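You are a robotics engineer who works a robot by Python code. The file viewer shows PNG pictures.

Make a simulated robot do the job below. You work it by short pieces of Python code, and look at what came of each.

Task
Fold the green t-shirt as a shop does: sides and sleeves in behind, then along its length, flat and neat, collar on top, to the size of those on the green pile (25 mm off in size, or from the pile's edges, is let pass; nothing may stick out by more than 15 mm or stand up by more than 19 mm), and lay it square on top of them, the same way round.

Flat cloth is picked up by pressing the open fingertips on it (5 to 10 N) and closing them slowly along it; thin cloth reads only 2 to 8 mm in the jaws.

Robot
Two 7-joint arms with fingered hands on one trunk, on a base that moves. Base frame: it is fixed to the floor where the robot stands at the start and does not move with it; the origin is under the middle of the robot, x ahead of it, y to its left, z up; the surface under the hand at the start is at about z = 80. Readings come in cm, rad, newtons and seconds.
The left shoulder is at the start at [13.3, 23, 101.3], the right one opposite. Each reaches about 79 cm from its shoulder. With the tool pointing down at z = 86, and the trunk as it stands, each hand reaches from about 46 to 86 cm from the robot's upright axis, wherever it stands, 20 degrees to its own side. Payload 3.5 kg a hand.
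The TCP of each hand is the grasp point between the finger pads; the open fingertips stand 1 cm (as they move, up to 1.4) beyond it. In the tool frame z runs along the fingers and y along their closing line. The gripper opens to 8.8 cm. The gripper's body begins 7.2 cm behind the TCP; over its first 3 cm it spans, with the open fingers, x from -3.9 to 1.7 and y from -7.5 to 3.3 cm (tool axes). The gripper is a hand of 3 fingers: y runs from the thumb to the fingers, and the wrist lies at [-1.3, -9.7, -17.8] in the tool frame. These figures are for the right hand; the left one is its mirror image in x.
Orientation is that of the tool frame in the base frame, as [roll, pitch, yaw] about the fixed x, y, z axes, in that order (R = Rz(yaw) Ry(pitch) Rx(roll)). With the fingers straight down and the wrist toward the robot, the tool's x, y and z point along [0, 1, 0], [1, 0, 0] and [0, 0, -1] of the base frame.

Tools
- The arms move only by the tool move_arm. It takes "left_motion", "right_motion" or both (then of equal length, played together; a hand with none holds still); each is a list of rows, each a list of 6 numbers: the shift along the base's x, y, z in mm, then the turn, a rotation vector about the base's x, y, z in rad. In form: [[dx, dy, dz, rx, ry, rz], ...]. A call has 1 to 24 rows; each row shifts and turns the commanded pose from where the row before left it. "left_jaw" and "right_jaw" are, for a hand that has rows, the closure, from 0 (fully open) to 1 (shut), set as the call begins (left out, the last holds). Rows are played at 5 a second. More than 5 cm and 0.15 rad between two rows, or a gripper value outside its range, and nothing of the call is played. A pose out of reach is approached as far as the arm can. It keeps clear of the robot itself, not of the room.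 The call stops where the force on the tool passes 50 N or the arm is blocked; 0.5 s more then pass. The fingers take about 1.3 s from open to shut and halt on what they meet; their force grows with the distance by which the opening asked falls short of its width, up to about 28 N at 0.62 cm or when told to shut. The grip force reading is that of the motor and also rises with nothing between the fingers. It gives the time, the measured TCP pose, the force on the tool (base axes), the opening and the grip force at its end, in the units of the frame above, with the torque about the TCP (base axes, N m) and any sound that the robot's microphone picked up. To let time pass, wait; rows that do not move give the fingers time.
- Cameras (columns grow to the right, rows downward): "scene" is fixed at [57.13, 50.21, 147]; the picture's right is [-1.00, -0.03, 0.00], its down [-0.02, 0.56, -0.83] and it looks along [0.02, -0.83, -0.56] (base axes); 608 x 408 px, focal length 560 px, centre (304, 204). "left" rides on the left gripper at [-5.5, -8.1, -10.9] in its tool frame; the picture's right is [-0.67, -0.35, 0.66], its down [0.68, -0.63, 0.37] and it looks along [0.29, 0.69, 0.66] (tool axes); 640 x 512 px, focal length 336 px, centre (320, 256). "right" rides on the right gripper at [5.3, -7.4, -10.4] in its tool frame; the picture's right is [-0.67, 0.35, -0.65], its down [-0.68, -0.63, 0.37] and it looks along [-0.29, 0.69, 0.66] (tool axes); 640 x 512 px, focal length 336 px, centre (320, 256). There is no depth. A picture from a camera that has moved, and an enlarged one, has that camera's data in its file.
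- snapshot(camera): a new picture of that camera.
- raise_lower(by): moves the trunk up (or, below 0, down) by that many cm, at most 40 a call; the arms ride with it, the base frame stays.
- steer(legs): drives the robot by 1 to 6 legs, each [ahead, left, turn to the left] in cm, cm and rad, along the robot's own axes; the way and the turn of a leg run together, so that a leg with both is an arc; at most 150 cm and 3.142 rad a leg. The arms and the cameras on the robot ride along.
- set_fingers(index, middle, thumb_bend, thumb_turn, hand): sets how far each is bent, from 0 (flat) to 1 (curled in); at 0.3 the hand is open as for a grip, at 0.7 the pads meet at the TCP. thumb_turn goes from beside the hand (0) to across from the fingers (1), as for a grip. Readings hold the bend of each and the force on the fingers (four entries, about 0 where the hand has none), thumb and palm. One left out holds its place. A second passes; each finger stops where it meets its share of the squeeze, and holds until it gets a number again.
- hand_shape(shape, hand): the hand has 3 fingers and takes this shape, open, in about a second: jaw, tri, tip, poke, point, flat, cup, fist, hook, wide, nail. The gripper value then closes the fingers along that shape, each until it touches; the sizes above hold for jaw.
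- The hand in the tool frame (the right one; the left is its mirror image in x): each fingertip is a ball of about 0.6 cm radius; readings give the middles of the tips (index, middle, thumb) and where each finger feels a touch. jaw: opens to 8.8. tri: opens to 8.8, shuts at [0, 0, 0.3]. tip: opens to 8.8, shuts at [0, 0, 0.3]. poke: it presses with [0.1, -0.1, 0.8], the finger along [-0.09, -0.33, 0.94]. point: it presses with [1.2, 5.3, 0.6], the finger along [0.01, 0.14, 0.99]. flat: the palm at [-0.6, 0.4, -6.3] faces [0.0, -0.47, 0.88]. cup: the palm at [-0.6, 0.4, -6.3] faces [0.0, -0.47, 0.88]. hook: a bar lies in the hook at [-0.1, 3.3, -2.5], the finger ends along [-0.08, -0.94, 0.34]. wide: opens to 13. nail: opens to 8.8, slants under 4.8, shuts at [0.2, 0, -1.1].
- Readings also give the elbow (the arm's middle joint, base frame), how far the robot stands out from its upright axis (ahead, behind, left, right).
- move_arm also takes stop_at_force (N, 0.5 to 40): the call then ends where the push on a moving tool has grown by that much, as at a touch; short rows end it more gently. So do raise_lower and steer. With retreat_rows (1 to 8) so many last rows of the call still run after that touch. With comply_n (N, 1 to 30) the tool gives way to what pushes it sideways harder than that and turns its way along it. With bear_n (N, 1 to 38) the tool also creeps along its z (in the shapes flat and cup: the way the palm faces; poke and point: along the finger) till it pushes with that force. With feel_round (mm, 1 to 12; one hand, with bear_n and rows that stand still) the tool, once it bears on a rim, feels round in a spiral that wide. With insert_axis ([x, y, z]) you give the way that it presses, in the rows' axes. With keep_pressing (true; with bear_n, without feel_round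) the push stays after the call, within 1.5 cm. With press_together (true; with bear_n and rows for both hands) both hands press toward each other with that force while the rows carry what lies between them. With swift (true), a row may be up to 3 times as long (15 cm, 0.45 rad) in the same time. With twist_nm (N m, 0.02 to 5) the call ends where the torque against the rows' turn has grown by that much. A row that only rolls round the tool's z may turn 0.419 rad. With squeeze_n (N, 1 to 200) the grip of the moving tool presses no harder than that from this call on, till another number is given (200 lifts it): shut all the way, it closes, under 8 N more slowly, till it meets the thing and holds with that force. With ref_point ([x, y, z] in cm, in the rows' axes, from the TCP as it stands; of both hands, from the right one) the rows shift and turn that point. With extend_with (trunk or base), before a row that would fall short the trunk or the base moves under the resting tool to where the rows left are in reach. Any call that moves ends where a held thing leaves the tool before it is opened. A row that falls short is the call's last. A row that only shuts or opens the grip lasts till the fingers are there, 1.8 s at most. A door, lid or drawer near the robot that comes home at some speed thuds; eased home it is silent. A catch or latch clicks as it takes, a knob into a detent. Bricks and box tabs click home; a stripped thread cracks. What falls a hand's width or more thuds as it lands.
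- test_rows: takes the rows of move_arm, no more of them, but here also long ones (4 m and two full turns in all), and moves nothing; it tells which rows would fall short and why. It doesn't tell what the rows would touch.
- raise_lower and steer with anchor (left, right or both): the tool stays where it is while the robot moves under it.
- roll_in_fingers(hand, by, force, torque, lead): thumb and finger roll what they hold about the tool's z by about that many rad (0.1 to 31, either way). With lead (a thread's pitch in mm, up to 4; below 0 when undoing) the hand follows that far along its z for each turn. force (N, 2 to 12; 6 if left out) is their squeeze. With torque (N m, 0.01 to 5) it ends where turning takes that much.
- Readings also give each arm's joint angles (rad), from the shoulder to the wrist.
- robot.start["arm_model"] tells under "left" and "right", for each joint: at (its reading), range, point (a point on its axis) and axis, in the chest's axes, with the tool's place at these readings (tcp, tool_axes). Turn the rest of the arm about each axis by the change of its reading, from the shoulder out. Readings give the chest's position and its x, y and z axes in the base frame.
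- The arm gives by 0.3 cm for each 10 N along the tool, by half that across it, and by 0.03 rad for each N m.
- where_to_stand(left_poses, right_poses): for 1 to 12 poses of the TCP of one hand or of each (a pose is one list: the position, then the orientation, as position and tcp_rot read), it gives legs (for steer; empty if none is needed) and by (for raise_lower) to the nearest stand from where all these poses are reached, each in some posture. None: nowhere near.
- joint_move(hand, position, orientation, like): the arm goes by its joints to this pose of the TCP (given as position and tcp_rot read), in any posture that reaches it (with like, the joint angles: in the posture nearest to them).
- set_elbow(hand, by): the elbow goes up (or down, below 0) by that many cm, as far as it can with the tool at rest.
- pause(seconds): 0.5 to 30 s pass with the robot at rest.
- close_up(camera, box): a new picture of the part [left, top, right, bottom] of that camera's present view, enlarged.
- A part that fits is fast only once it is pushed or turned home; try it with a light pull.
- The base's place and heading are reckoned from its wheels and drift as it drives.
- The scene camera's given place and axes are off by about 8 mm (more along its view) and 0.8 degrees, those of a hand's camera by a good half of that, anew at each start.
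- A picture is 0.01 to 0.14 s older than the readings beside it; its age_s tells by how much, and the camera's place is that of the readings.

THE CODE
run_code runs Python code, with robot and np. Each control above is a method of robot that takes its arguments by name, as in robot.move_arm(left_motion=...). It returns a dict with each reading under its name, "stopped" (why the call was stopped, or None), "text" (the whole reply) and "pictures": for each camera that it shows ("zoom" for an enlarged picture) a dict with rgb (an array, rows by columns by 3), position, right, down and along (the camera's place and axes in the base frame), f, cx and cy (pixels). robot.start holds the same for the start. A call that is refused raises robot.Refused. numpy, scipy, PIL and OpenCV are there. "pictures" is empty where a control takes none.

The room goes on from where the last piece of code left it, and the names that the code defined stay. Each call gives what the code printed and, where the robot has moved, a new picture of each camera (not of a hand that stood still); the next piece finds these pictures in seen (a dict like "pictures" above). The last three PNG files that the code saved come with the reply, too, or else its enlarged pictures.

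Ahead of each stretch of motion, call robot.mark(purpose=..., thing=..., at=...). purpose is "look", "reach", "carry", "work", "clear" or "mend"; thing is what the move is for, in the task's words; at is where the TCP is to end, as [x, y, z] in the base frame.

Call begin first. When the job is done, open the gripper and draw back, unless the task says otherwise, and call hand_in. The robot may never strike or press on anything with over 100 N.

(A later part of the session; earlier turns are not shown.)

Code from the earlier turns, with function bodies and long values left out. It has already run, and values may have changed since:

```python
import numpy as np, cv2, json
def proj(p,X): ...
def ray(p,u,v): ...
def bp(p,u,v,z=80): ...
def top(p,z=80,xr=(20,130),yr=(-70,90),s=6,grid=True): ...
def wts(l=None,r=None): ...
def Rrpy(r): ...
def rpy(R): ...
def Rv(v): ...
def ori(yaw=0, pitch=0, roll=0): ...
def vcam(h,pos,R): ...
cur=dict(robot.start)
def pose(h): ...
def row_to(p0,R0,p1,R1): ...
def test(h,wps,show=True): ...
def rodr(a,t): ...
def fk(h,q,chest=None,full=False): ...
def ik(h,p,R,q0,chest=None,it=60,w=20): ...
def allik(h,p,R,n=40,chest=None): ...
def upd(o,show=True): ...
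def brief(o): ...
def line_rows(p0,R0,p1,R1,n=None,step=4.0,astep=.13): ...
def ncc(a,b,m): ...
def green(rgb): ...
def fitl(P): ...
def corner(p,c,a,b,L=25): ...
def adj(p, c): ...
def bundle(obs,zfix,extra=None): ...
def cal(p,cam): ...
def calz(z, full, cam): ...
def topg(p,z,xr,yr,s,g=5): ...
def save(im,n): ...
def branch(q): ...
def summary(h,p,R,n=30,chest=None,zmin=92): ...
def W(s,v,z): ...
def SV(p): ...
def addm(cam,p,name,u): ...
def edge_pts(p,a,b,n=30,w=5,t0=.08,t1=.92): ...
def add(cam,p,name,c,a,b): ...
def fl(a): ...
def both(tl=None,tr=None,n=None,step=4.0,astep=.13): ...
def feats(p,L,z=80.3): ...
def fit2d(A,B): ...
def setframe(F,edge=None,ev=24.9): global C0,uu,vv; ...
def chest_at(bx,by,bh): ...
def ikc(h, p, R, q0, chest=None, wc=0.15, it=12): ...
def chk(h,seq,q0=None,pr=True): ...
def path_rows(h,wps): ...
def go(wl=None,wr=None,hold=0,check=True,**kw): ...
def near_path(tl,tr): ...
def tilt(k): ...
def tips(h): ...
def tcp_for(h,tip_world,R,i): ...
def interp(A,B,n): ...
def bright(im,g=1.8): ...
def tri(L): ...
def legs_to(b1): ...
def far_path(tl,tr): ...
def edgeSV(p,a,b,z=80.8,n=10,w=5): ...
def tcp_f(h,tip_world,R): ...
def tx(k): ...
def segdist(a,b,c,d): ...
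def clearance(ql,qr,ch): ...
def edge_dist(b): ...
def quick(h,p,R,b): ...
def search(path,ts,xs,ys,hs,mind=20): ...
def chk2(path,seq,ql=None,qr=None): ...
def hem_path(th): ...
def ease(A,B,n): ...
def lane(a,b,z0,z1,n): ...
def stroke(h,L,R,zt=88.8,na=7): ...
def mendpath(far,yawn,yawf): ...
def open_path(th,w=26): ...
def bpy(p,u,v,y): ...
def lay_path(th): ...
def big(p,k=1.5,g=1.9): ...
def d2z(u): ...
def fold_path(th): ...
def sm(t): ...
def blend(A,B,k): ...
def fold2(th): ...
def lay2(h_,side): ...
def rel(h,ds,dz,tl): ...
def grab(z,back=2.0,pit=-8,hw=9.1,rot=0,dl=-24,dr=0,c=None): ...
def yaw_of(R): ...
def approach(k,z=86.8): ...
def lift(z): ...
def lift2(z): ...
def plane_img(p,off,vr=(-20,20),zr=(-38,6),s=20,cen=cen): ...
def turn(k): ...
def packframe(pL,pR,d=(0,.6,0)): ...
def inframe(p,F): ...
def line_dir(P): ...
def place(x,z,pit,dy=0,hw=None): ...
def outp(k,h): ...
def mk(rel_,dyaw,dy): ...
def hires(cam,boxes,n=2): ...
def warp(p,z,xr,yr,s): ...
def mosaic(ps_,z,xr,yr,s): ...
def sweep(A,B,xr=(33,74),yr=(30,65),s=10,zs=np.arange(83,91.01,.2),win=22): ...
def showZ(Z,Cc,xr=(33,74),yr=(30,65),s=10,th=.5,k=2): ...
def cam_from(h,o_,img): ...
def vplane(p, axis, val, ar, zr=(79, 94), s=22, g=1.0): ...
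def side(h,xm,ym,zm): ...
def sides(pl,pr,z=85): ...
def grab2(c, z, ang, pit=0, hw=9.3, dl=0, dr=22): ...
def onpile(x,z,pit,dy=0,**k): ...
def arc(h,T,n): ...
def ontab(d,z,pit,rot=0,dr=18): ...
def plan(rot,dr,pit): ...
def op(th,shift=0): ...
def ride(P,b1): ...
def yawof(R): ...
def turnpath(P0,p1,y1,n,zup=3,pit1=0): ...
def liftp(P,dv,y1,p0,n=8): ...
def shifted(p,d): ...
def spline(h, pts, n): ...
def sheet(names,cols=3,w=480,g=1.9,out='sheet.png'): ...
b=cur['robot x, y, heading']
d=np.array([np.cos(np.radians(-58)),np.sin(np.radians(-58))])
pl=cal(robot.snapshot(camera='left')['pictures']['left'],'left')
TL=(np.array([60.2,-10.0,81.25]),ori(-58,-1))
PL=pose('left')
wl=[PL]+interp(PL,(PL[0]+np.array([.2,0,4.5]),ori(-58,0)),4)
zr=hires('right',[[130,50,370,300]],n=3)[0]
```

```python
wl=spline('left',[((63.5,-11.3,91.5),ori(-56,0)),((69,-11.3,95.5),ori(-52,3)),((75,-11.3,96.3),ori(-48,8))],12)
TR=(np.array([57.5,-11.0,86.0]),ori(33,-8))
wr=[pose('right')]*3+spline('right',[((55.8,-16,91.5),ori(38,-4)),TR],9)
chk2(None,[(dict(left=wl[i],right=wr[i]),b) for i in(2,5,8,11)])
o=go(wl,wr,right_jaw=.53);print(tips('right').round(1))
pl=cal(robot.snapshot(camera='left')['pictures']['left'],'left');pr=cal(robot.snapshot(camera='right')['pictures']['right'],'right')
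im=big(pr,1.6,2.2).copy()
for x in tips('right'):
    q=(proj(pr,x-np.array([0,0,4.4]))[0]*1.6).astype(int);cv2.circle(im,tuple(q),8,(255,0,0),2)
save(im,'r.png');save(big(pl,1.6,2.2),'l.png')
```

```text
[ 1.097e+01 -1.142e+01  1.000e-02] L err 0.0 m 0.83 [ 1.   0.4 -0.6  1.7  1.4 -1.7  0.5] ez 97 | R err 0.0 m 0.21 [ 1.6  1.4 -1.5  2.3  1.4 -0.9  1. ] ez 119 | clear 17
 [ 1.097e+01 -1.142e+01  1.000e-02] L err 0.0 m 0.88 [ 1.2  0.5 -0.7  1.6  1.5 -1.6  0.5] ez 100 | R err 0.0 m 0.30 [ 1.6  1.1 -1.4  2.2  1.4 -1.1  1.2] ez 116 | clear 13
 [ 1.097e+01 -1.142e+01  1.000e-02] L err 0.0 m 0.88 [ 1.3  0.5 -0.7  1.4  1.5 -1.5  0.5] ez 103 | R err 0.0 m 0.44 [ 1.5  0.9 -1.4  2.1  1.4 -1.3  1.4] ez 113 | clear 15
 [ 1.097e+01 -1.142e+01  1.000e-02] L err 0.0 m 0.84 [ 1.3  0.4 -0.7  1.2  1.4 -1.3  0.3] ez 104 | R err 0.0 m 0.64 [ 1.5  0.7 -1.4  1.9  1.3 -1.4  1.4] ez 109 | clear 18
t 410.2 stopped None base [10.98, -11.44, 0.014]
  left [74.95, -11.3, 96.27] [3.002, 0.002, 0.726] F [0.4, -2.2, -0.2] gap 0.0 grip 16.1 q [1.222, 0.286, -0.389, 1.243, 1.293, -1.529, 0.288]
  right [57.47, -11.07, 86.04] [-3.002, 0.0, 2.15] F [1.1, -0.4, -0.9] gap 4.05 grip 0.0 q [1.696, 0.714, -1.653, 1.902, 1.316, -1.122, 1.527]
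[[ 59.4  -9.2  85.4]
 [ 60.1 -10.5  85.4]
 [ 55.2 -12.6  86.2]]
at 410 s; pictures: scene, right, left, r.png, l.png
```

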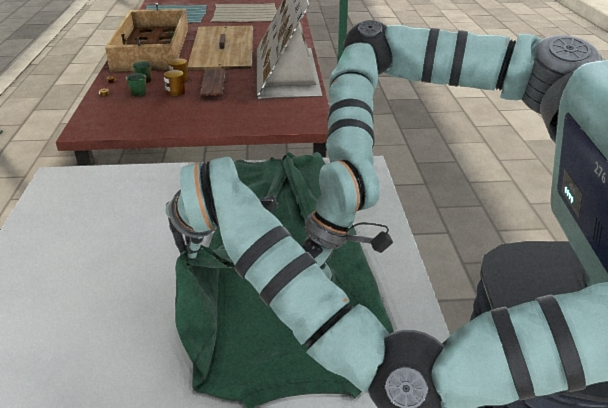

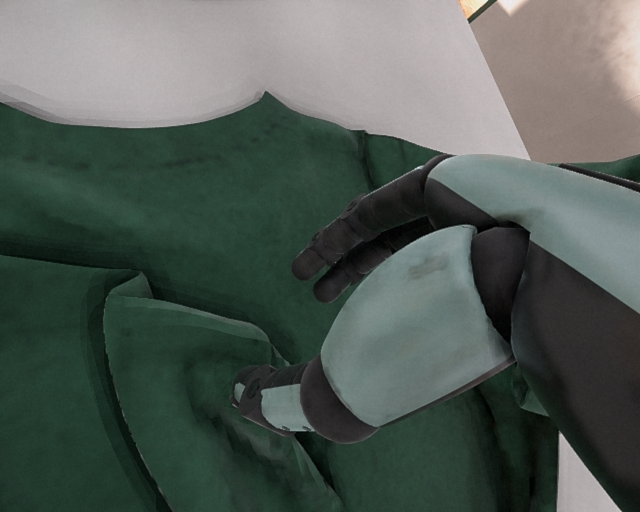

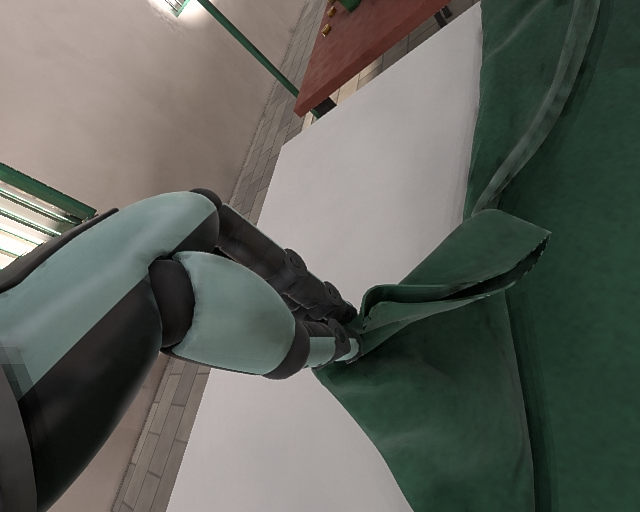

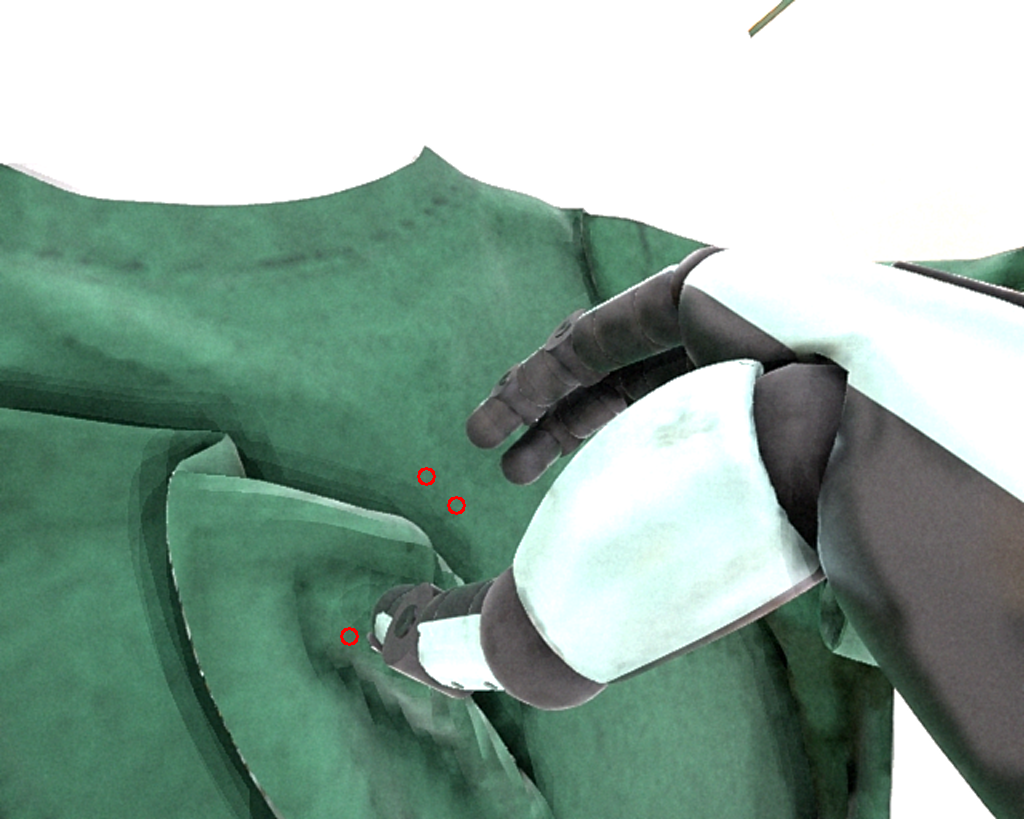

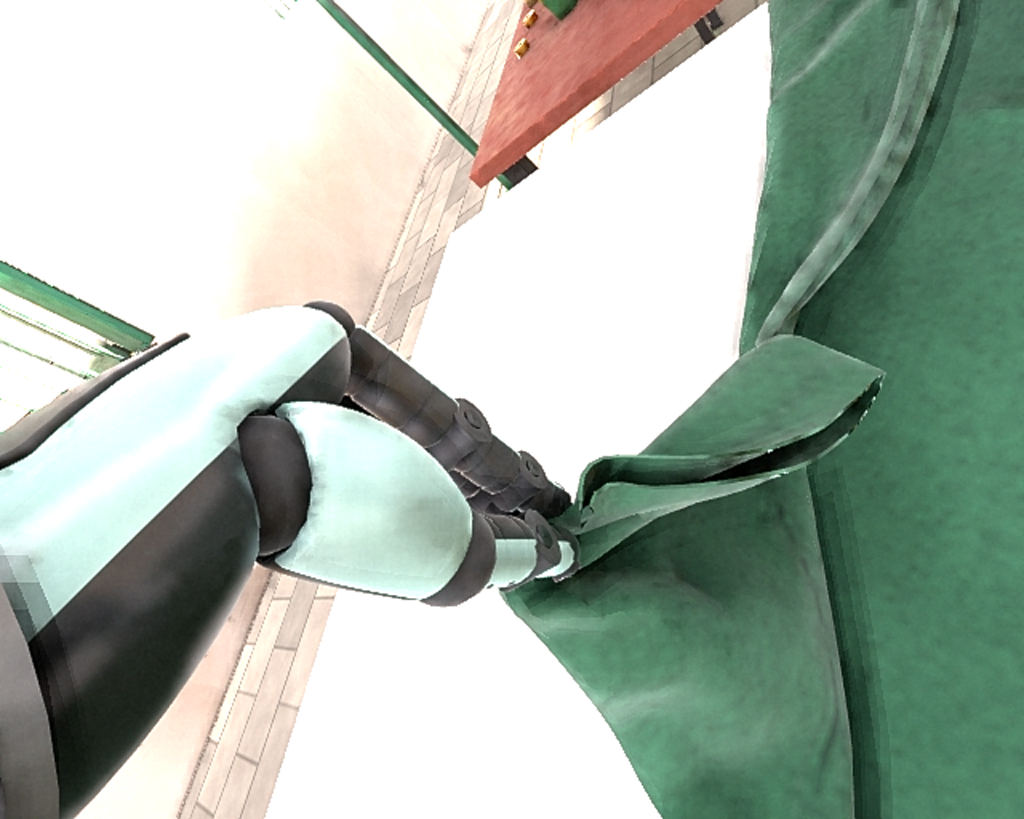

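```python
robot.mark(purpose='reach',thing='green t-shirt near sleeve, cuff',at=[56.5,-11.6,81.4])
TR=(np.array([57.4,-11.0,81.75]),ori(33,-8))
o=go(None,interp(pose('right'),TR,5));print(tips('right').round(2))
d=np.array([np.cos(np.radians(33)),np.sin(np.radians(33))]);PR=pose('right')
wr=[(PR[0]+np.r_[-d*1.3*min(1,k/8),-.4*min(1,k/6)],ori(33,-8+4*min(1,k/6))) for k in range(1,12)]
o=go(None,wr,right_jaw=1,squeeze_n=7.5,check=False)
robot.mark(purpose='work',thing='green t-shirt: draw the near sleeve across',at=[65.5,-10.5,82])
PR=pose('right');wr=[PR]+spline('right',[((56.3,-11.3,85.5),ori(31,-2)),((55.5,-10.5,90),ori(28,0))],6)
o=go(None,wr,right_jaw=1,squeeze_n=16);print(cur['right_fingertips'])
pr=cal(robot.snapshot(camera='right')['pictures']['right'],'right');save(big(pr,1.6,2.2),'r.png')
zs=hires('scene',[[170,190,440,408]],n=2)[0];zs['rgb']=zs['rgb'].astype(np.uint8);save(big(zs,1.7,2.0),'zs.png')
```

```text
t 412.0 stopped None base [10.98, -11.44, 0.014]
  left [75.01, -11.32, 96.29] [3.002, 0.002, 0.726] F [0.3, -2.7, -0.4] gap 0.0 grip 16.3 q [1.223, 0.286, -0.389, 1.239, 1.293, -1.529, 0.286]
  right [57.42, -11.0, 81.73] [-2.998, 0.0, 2.143] F [0.9, 0.7, 0.3] gap 4.05 grip 0.1 q [1.604, 0.663, -1.676, 1.847, 1.203, -1.1, 1.552]
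[[ 59.26  -9.15  81.05]
 [ 60.01 -10.4   81.12]
 [ 55.12 -12.5   81.95]]
t 414.3 stopped None base [10.98, -11.44, 0.014]
  left [74.99, -11.33, 96.29] [3.002, 0.002, 0.726] F [0.2, -2.4, -0.8] gap 0.0 grip 15.8 q [1.223, 0.284, -0.389, 1.237, 1.293, -1.529, 0.284]
  right [56.35, -11.65, 81.44] [-3.075, -0.003, 2.152] F [1.8, 0.3, 1.5] gap 0.0 grip 7.1 q [1.546, 0.709, -1.665, 1.943, 1.04, -1.121, 1.646]
t 416.3 stopped None base [10.98, -11.44, 0.014]
  left [75.0, -11.31, 96.29] [3.002, 0.002, 0.726] F [0.8, -2.1, -0.5] gap 0.0 grip 15.8 q [1.223, 0.284, -0.389, 1.237, 1.293, -1.529, 0.284]
  right [55.44, -10.54, 89.88] [-3.14, 0.007, 2.056] F [1.3, 0.1, -2.5] gap 0.0 grip 16.2 q [1.721, 0.75, -1.6, 2.1, 1.199, -1.321, 1.869]
[[0.55, 0.21, 0.31], [-1.0, 0.17, 0.32], [0.09, -1.01, 0.35]]
at 417 s; pictures: scene, right, r.png, zs.png
```

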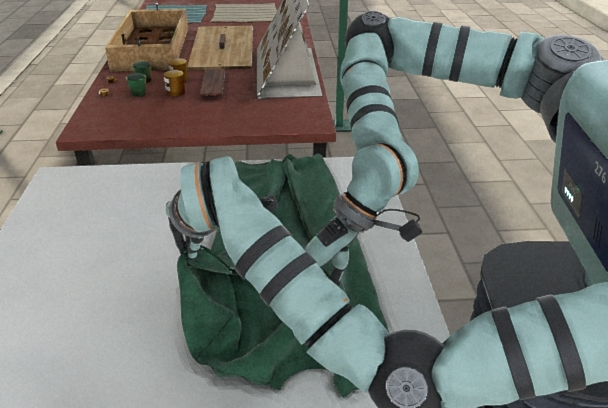

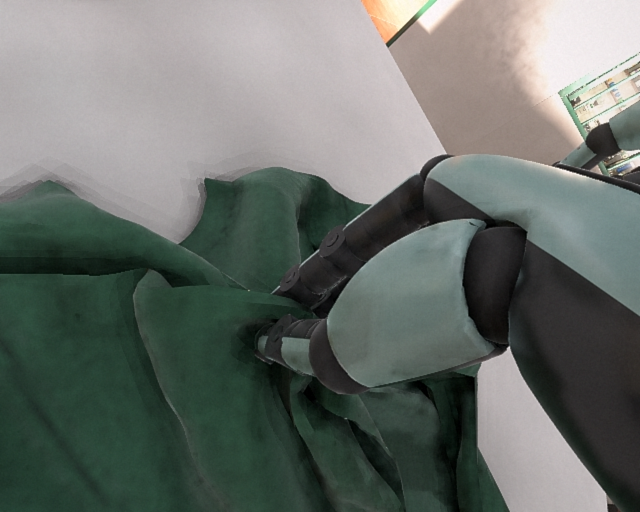

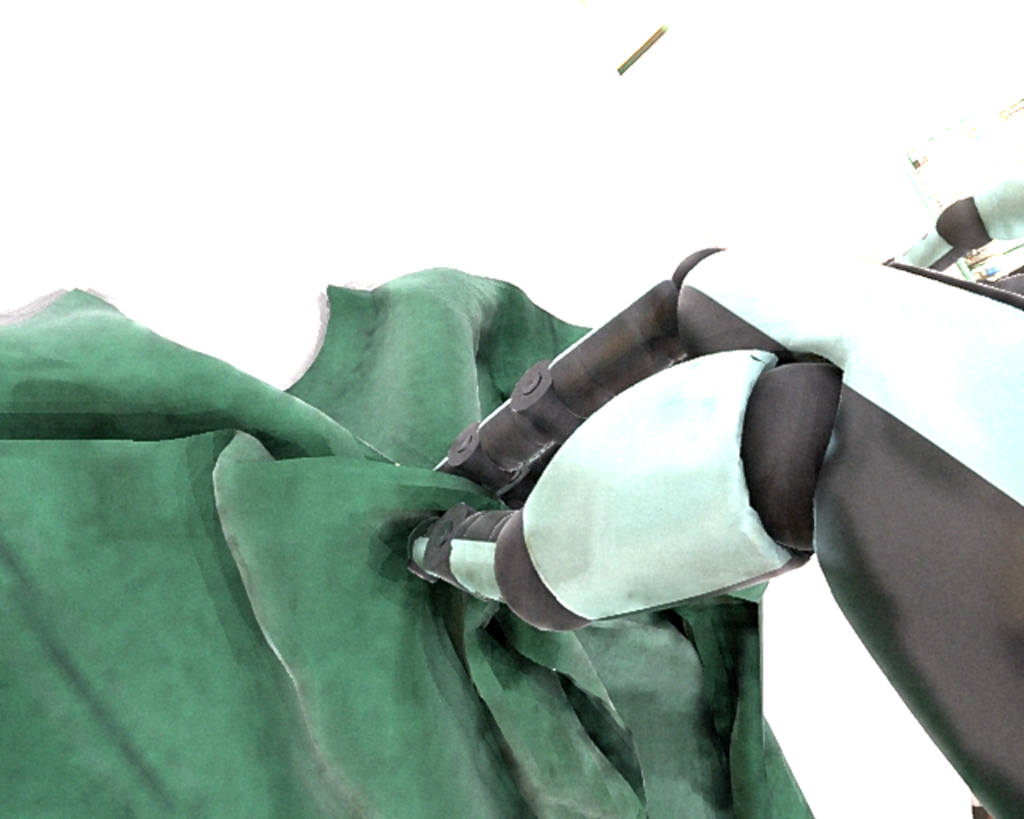

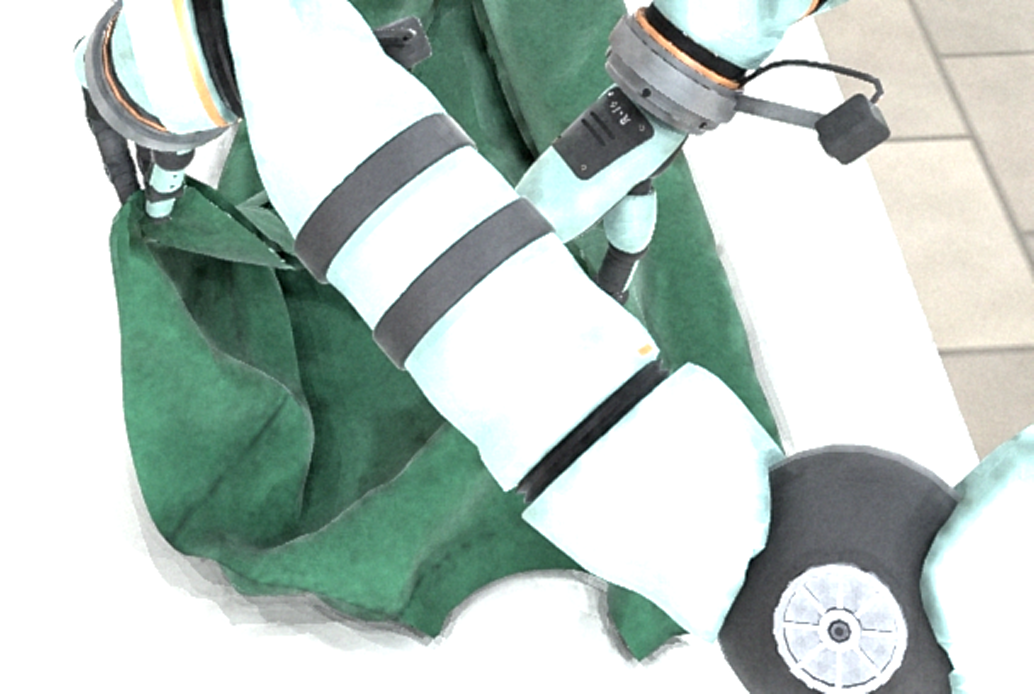

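```python
robot.mark(purpose='mend',thing='green t-shirt back panel, caught with the near cuff',at=[56.4,-11.4,83])
o=go(None,spline('right',[((56.3,-11.2,86),ori(31,-2)),((56.4,-11.3,82.8),ori(33,-4))],6))
PR=pose('right');wr=[PR]*3+interp(PR,(PR[0]+np.array([-.6,-.6,5.5]),ori(33,-6)),5)
o=go(None,wr,right_jaw=.55)
pr=cal(robot.snapshot(camera='right')['pictures']['right'],'right');save(big(pr,1.6,2.2),'r.png')
pl=cal(robot.snapshot(camera='left')['pictures']['left'],'left');save(big(pl,1.6,2.2),'l.png')
zs=hires('scene',[[170,190,440,408]],n=2)[0];zs['rgb']=zs['rgb'].astype(np.uint8);save(big(zs,1.7,2.0),'zs.png')
```

```text
t 418.3 stopped None base [10.98, -11.44, 0.014]
  left [75.02, -11.32, 96.28] [3.002, 0.002, 0.726] F [0.7, -2.1, -0.2] gap 0.0 grip 16.1 q [1.223, 0.284, -0.389, 1.237, 1.293, -1.527, 0.284]
  right [56.42, -11.3, 82.76] [-3.074, -0.002, 2.143] F [1.1, -0.3, -0.6] gap 0.0 grip 16.2 q [1.587, 0.709, -1.665, 1.953, 1.079, -1.134, 1.663]
t 421.3 stopped None base [10.98, -11.44, 0.014]
  left [75.0, -11.33, 96.29] [3.002, 0.002, 0.726] F [0.7, -1.9, 0.0] gap 0.0 grip 16.8 q [1.223, 0.284, -0.389, 1.237, 1.293, -1.527, 0.284]
  right [55.81, -11.91, 88.28] [-3.04, -0.005, 2.15] F [0.7, 0.1, -1.0] gap 3.97 grip 0.1 q [1.712, 0.782, -1.628, 2.032, 1.285, -1.168, 1.613]
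at 421 s; pictures: scene, right, r.png, l.png, zs.png
```

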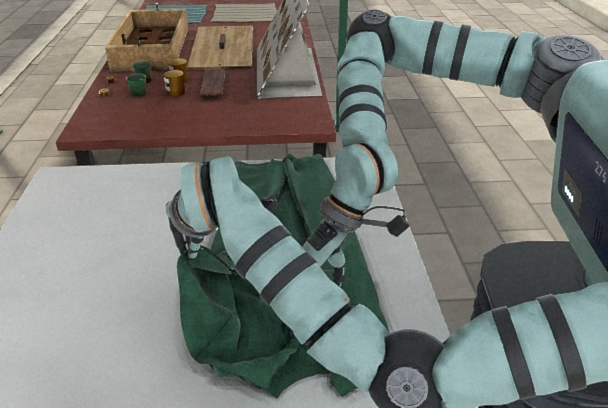

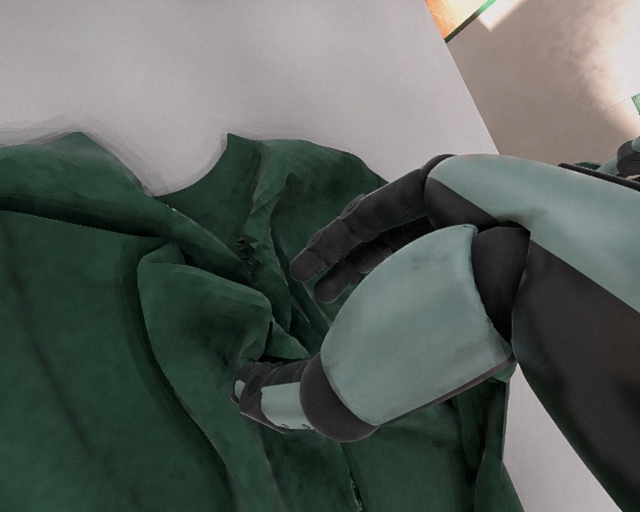

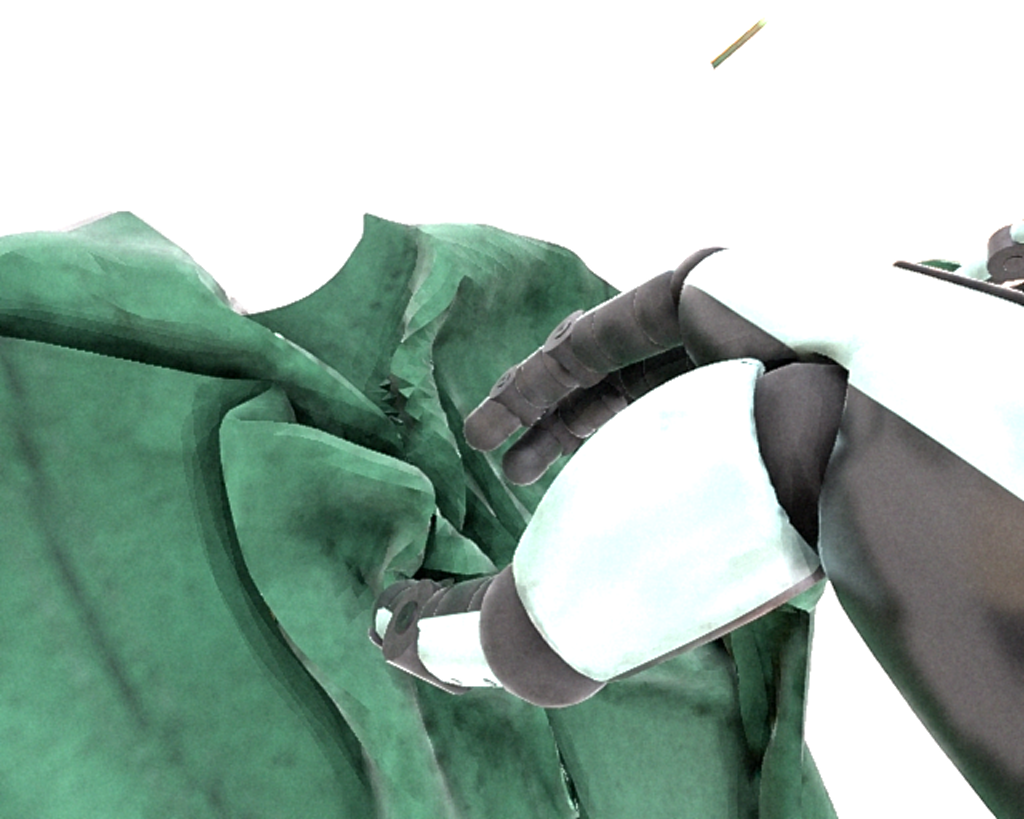

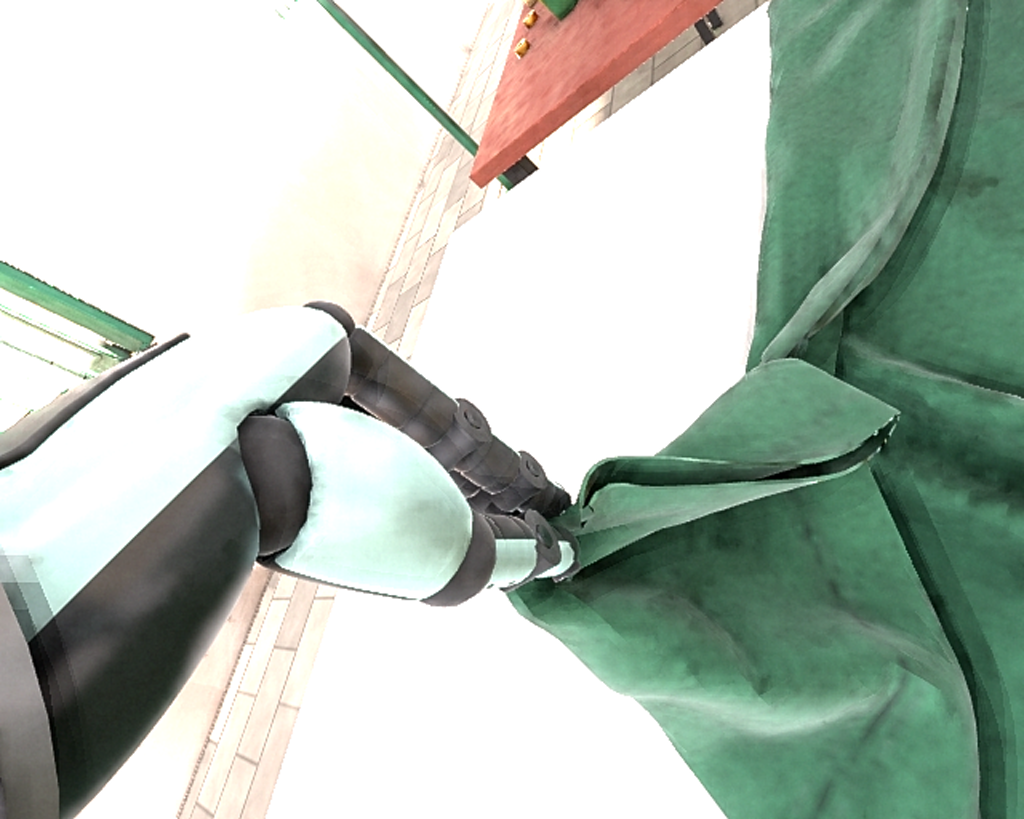

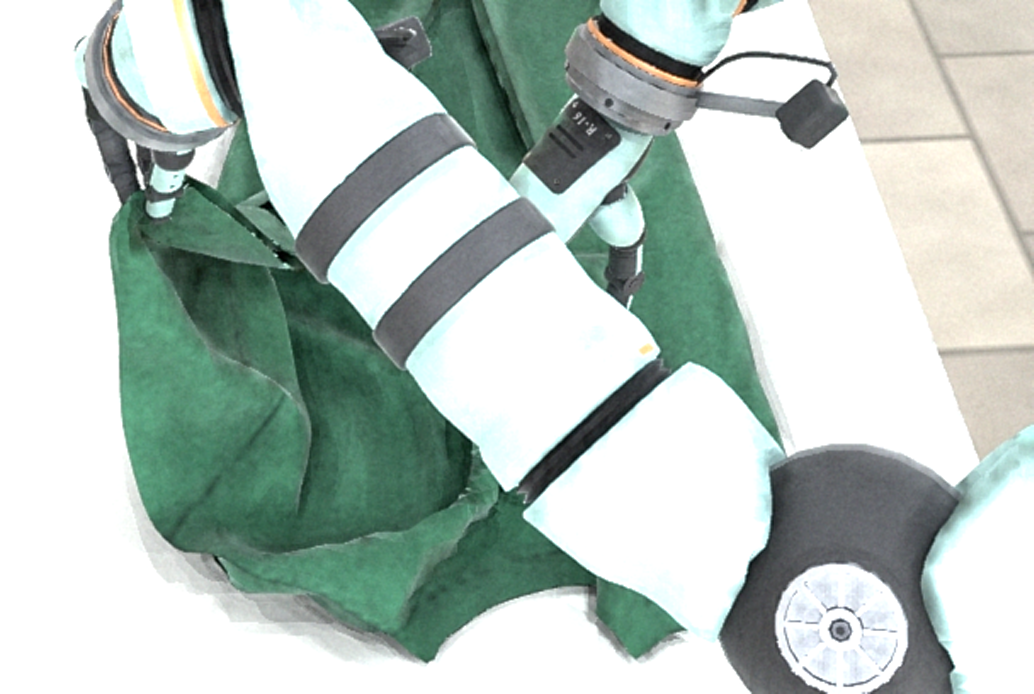

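```python
robot.mark(purpose='mend',thing='green t-shirt: pull the upper back flat by the far sleeve',at=[86,-6,92])
wl=spline('left',[((81,-9,95),ori(-42,16)),((85.5,-6.5,92.5),ori(-35,24))],9)
o=go(wl,None)
pr=cal(robot.snapshot(camera='right')['pictures']['right'],'right');save(big(pr,1.6,2.2),'r.png')
zs=hires('scene',[[110,190,440,408]],n=2)[0];zs['rgb']=zs['rgb'].astype(np.uint8);save(big(zs,1.8,2.0),'zs.png')
```

```text
t 423.6 stopped None base [10.98, -11.44, 0.014]
  left [85.51, -6.46, 92.5] [2.726, 0.0, 0.965] F [0.8, -2.7, -1.0] gap 0.0 grip 16.2 q [1.22, 0.26, -0.302, 0.86, 1.07, -0.892, -0.087]
  right [55.81, -11.89, 88.27] [-3.04, -0.005, 2.15] F [0.3, 0.5, -1.0] gap 3.97 grip 0.1 q [1.712, 0.782, -1.628, 2.032, 1.285, -1.168, 1.613]
at 424 s; pictures: scene, left, r.png, zs.png
```

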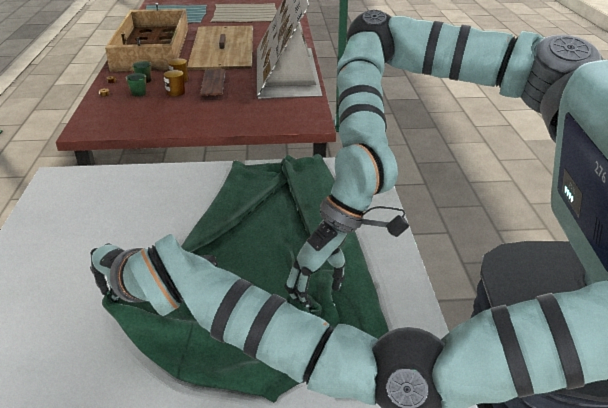

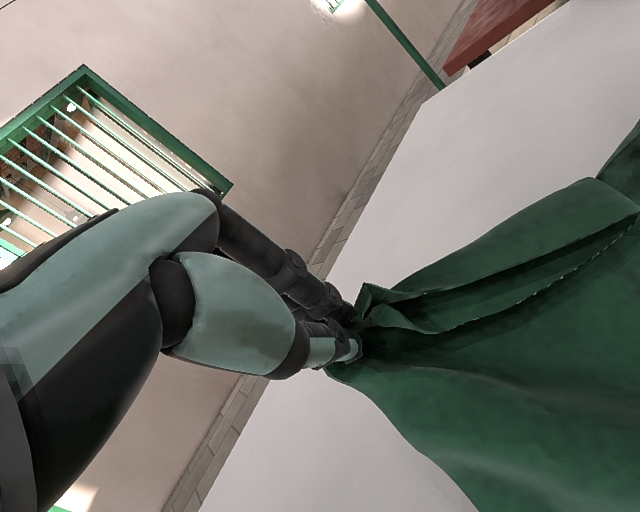

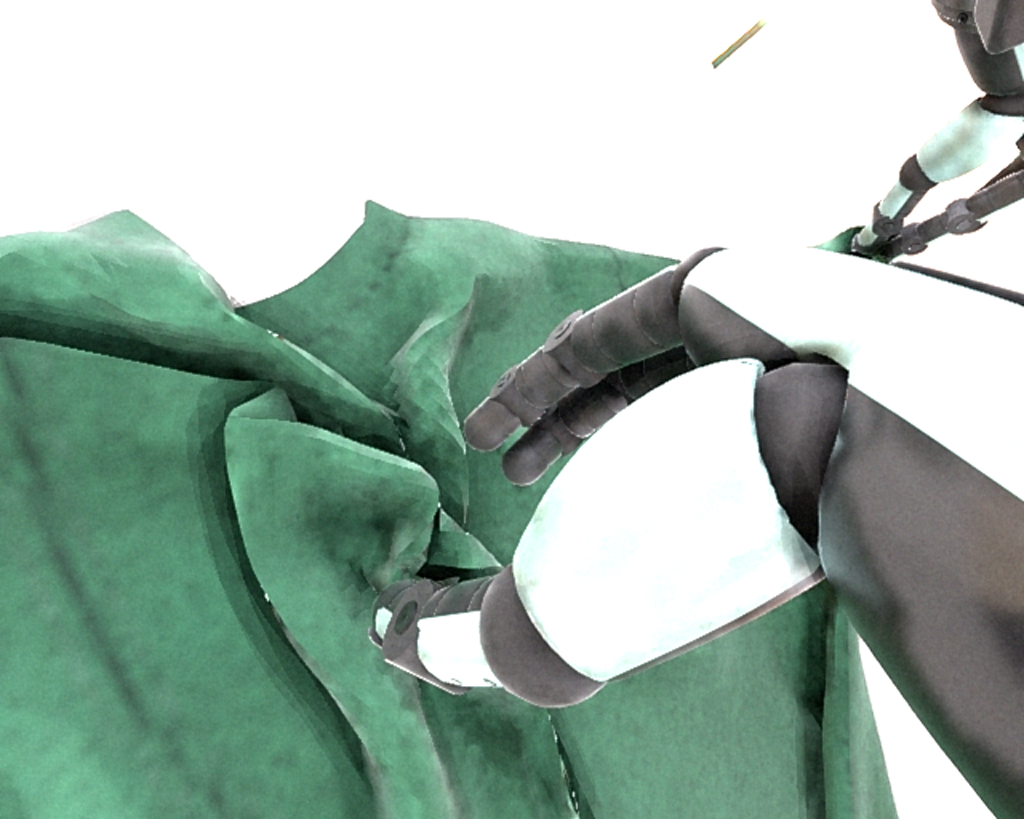

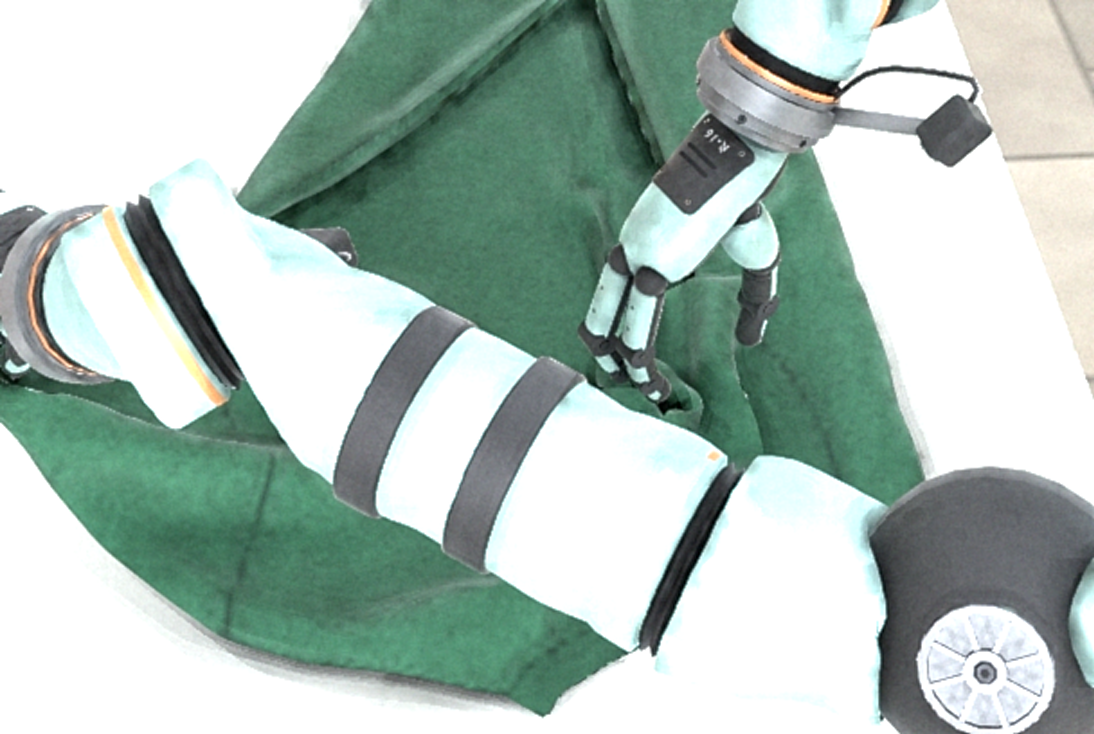

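```python
print([bp(pr,u/1.6,v/1.6,80.5).round(1).tolist() for u,v in[(128,210),(368,200),(238,305)]])
wl=spline('left',[((89.5,-4,91.3),ori(-32,30))],6)
o=go(wl,None)
pr=cal(robot.snapshot(camera='right')['pictures']['right'],'right');save(big(pr,1.6,2.2),'r.png')
zs=hires('scene',[[110,190,440,408]],n=2)[0];zs['rgb']=zs['rgb'].astype(np.uint8);save(big(zs,1.8,2.0),'zs.png')
```

```text
[[52.3, 1.3, 80.5], [61.3, 2.4, 80.5], [54.7, -2.2, 80.5]]
t 426.3 stopped None base [10.98, -11.44, 0.014]
  left [89.71, -4.06, 91.21] [2.62, -0.005, 1.01] F [0.4, -2.5, -1.1] gap 0.0 grip 16.0 q [1.347, 0.216, -0.197, 0.449, 1.286, -0.618, -0.606]
  right [55.82, -11.89, 88.27] [-3.04, -0.005, 2.15] F [0.9, 0.9, -1.3] gap 3.97 grip 0.0 q [1.712, 0.782, -1.628, 2.032, 1.285, -1.168, 1.613]
at 427 s; pictures: scene, left, r.png, zs.png
```

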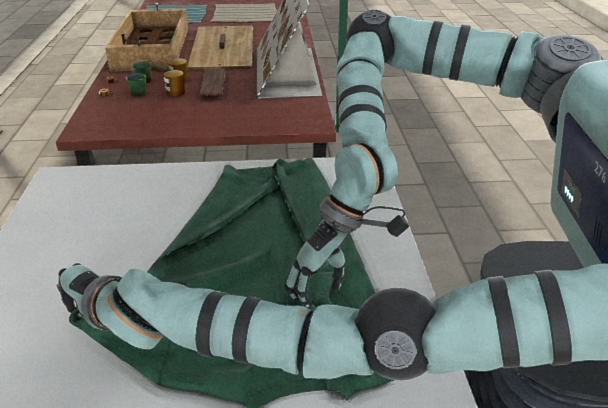

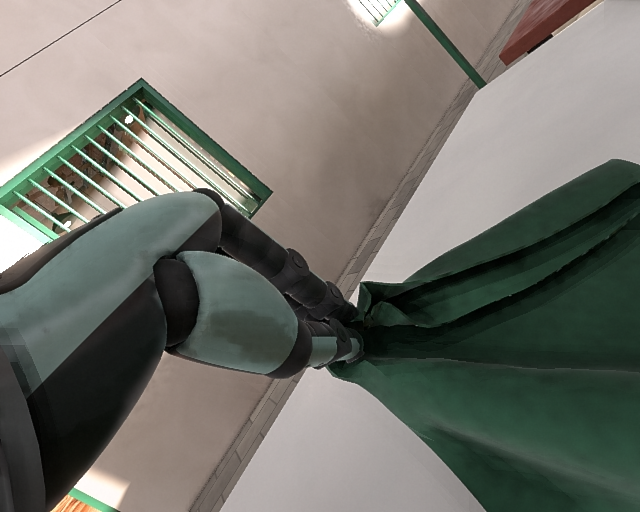

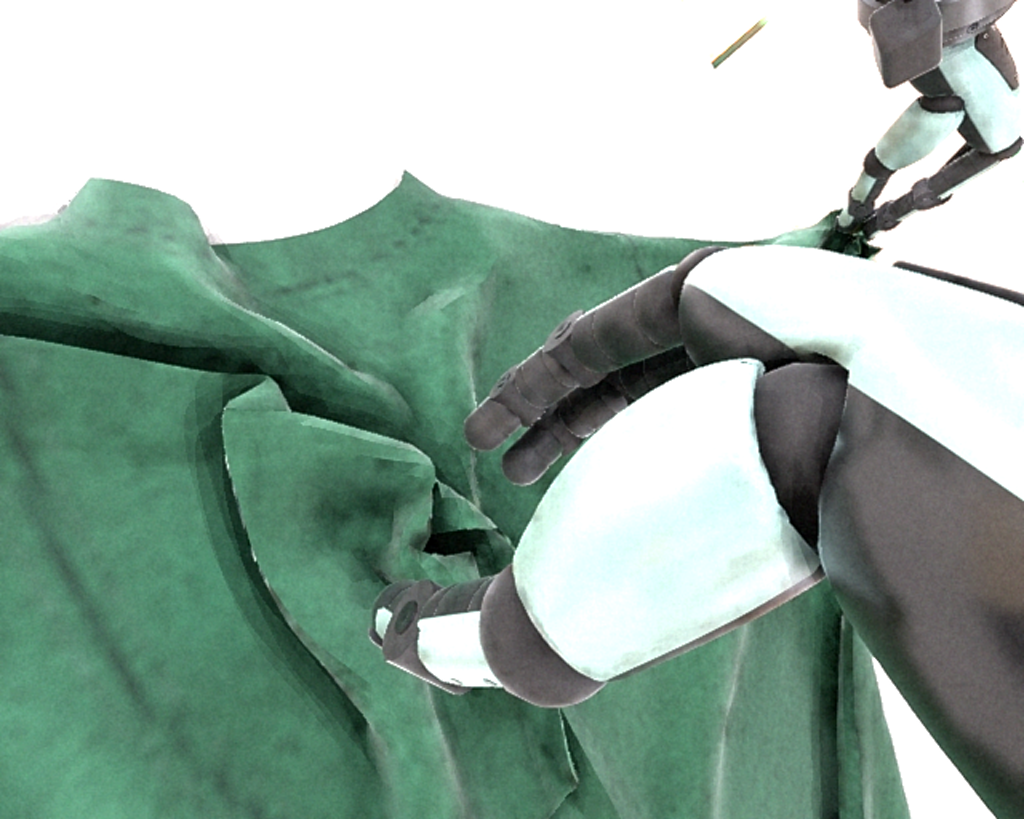

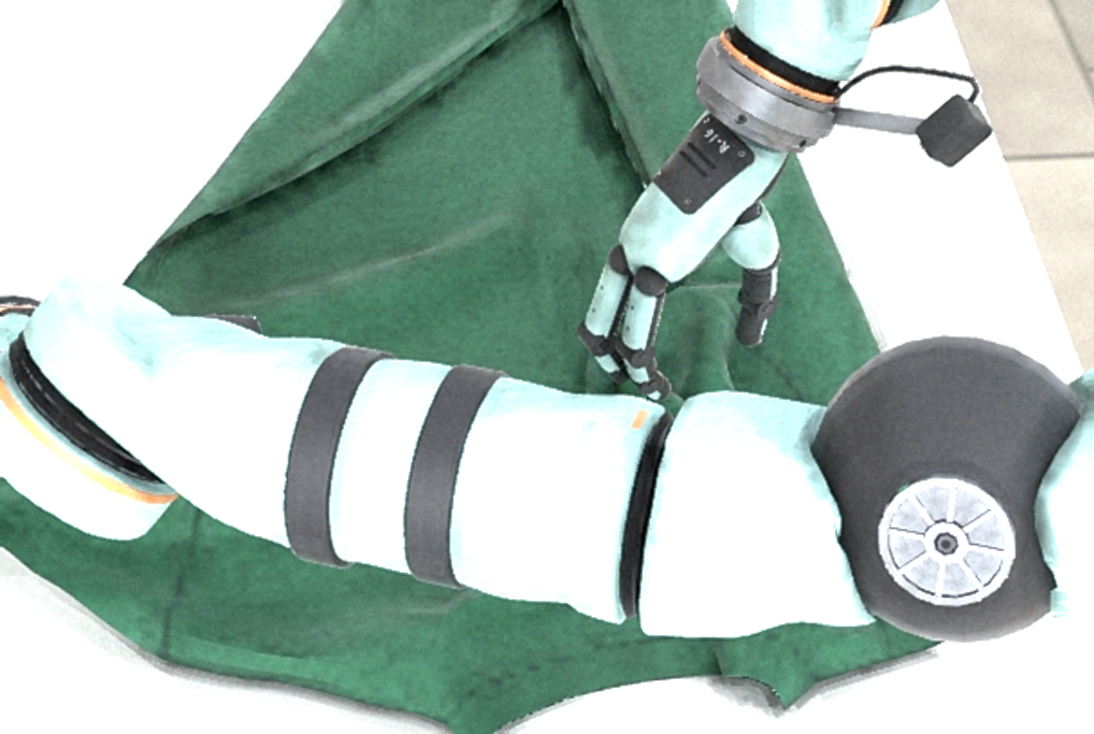

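```python
zrA=hires('right',[[120,220,380,430]],n=4)[0]
robot.mark(purpose='reach',thing='green t-shirt near sleeve, cuff',at=[57.6,-10.6,82.6])
o=go(None,interp(pose('right'),(np.array([57.9,-11.4,85.6]),ori(20,-10)),4),right_jaw=.58)
zrB=hires('right',[[90,220,380,455]],n=4)[0]
def u8(z): q=dict(z);q['rgb']=z['rgb'].astype(np.uint8);return q
save(big(u8(zrA),1.6,2.4),'a.png');save(big(u8(zrB),1.6,2.4),'b.png')
xr_,yr_=(48,66),(-20,-2)
Z,Cc=sweep([zrA],[zrB],xr_,yr_,s=16,zs=np.arange(80,85.01,.15),win=20)
def showZ2(Z,Cc,xr,yr,s,z0=80,z1=84,th=.4,k=3,st=1.5):
    im=cv2.applyColorMap(np.clip((Z-z0)/(z1-z0)*255,0,255).astype(np.uint8),cv2.COLORMAP_JET)[...,::-1].copy();im[Cc<th]=90
    im=cv2.resize(im,None,fx=k,fy=k,interpolation=cv2.INTER_NEAREST)
    for x in np.arange(xr[0]+1,xr[1],st):
        for y in np.arange(yr[0]+1,yr[1],st):
            r=int((xr[1]-x)*s);c=int((yr[1]-y)*s)
            if r<Z.shape[0] and c<Z.shape[1] and Cc[r,c]>th: cv2.putText(im,'%.1f'%Z[r,c],(c*k-14,r*k+4),0,.4,(0,0,0) if Z[r,c]>z0+.8 else (255,255,255),1)
    for x in range(int(xr[0])+1,int(xr[1]),2): cv2.putText(im,str(x),(2,int((xr[1]-x)*s*k)+4),0,.45,(255,0,255),1)
    for y in range(int(yr[0])+1,int(yr[1]),2): cv2.putText(im,str(y),(int((yr[1]-y)*s*k)-8,12),0,.45,(255,0,255),1)
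    return im
save(showZ2(Z,Cc,xr_,yr_,16),'z.png')
```

```text
t 427.8 stopped None base [10.98, -11.44, 0.014]
  left [89.73, -4.06, 91.22] [2.62, -0.005, 1.01] F [0.3, -2.5, -1.2] gap 0.0 grip 15.6 q [1.347, 0.216, -0.197, 0.449, 1.286, -0.618, -0.604]
  right [57.9, -11.41, 85.6] [-2.965, -0.002, 1.92] F [0.7, 0.9, -0.5] gap 3.69 grip 0.0 q [1.707, 0.672, -1.662, 1.871, 1.375, -1.257, 1.785]
at 428 s; pictures: scene, right, a.png, b.png, z.png
```

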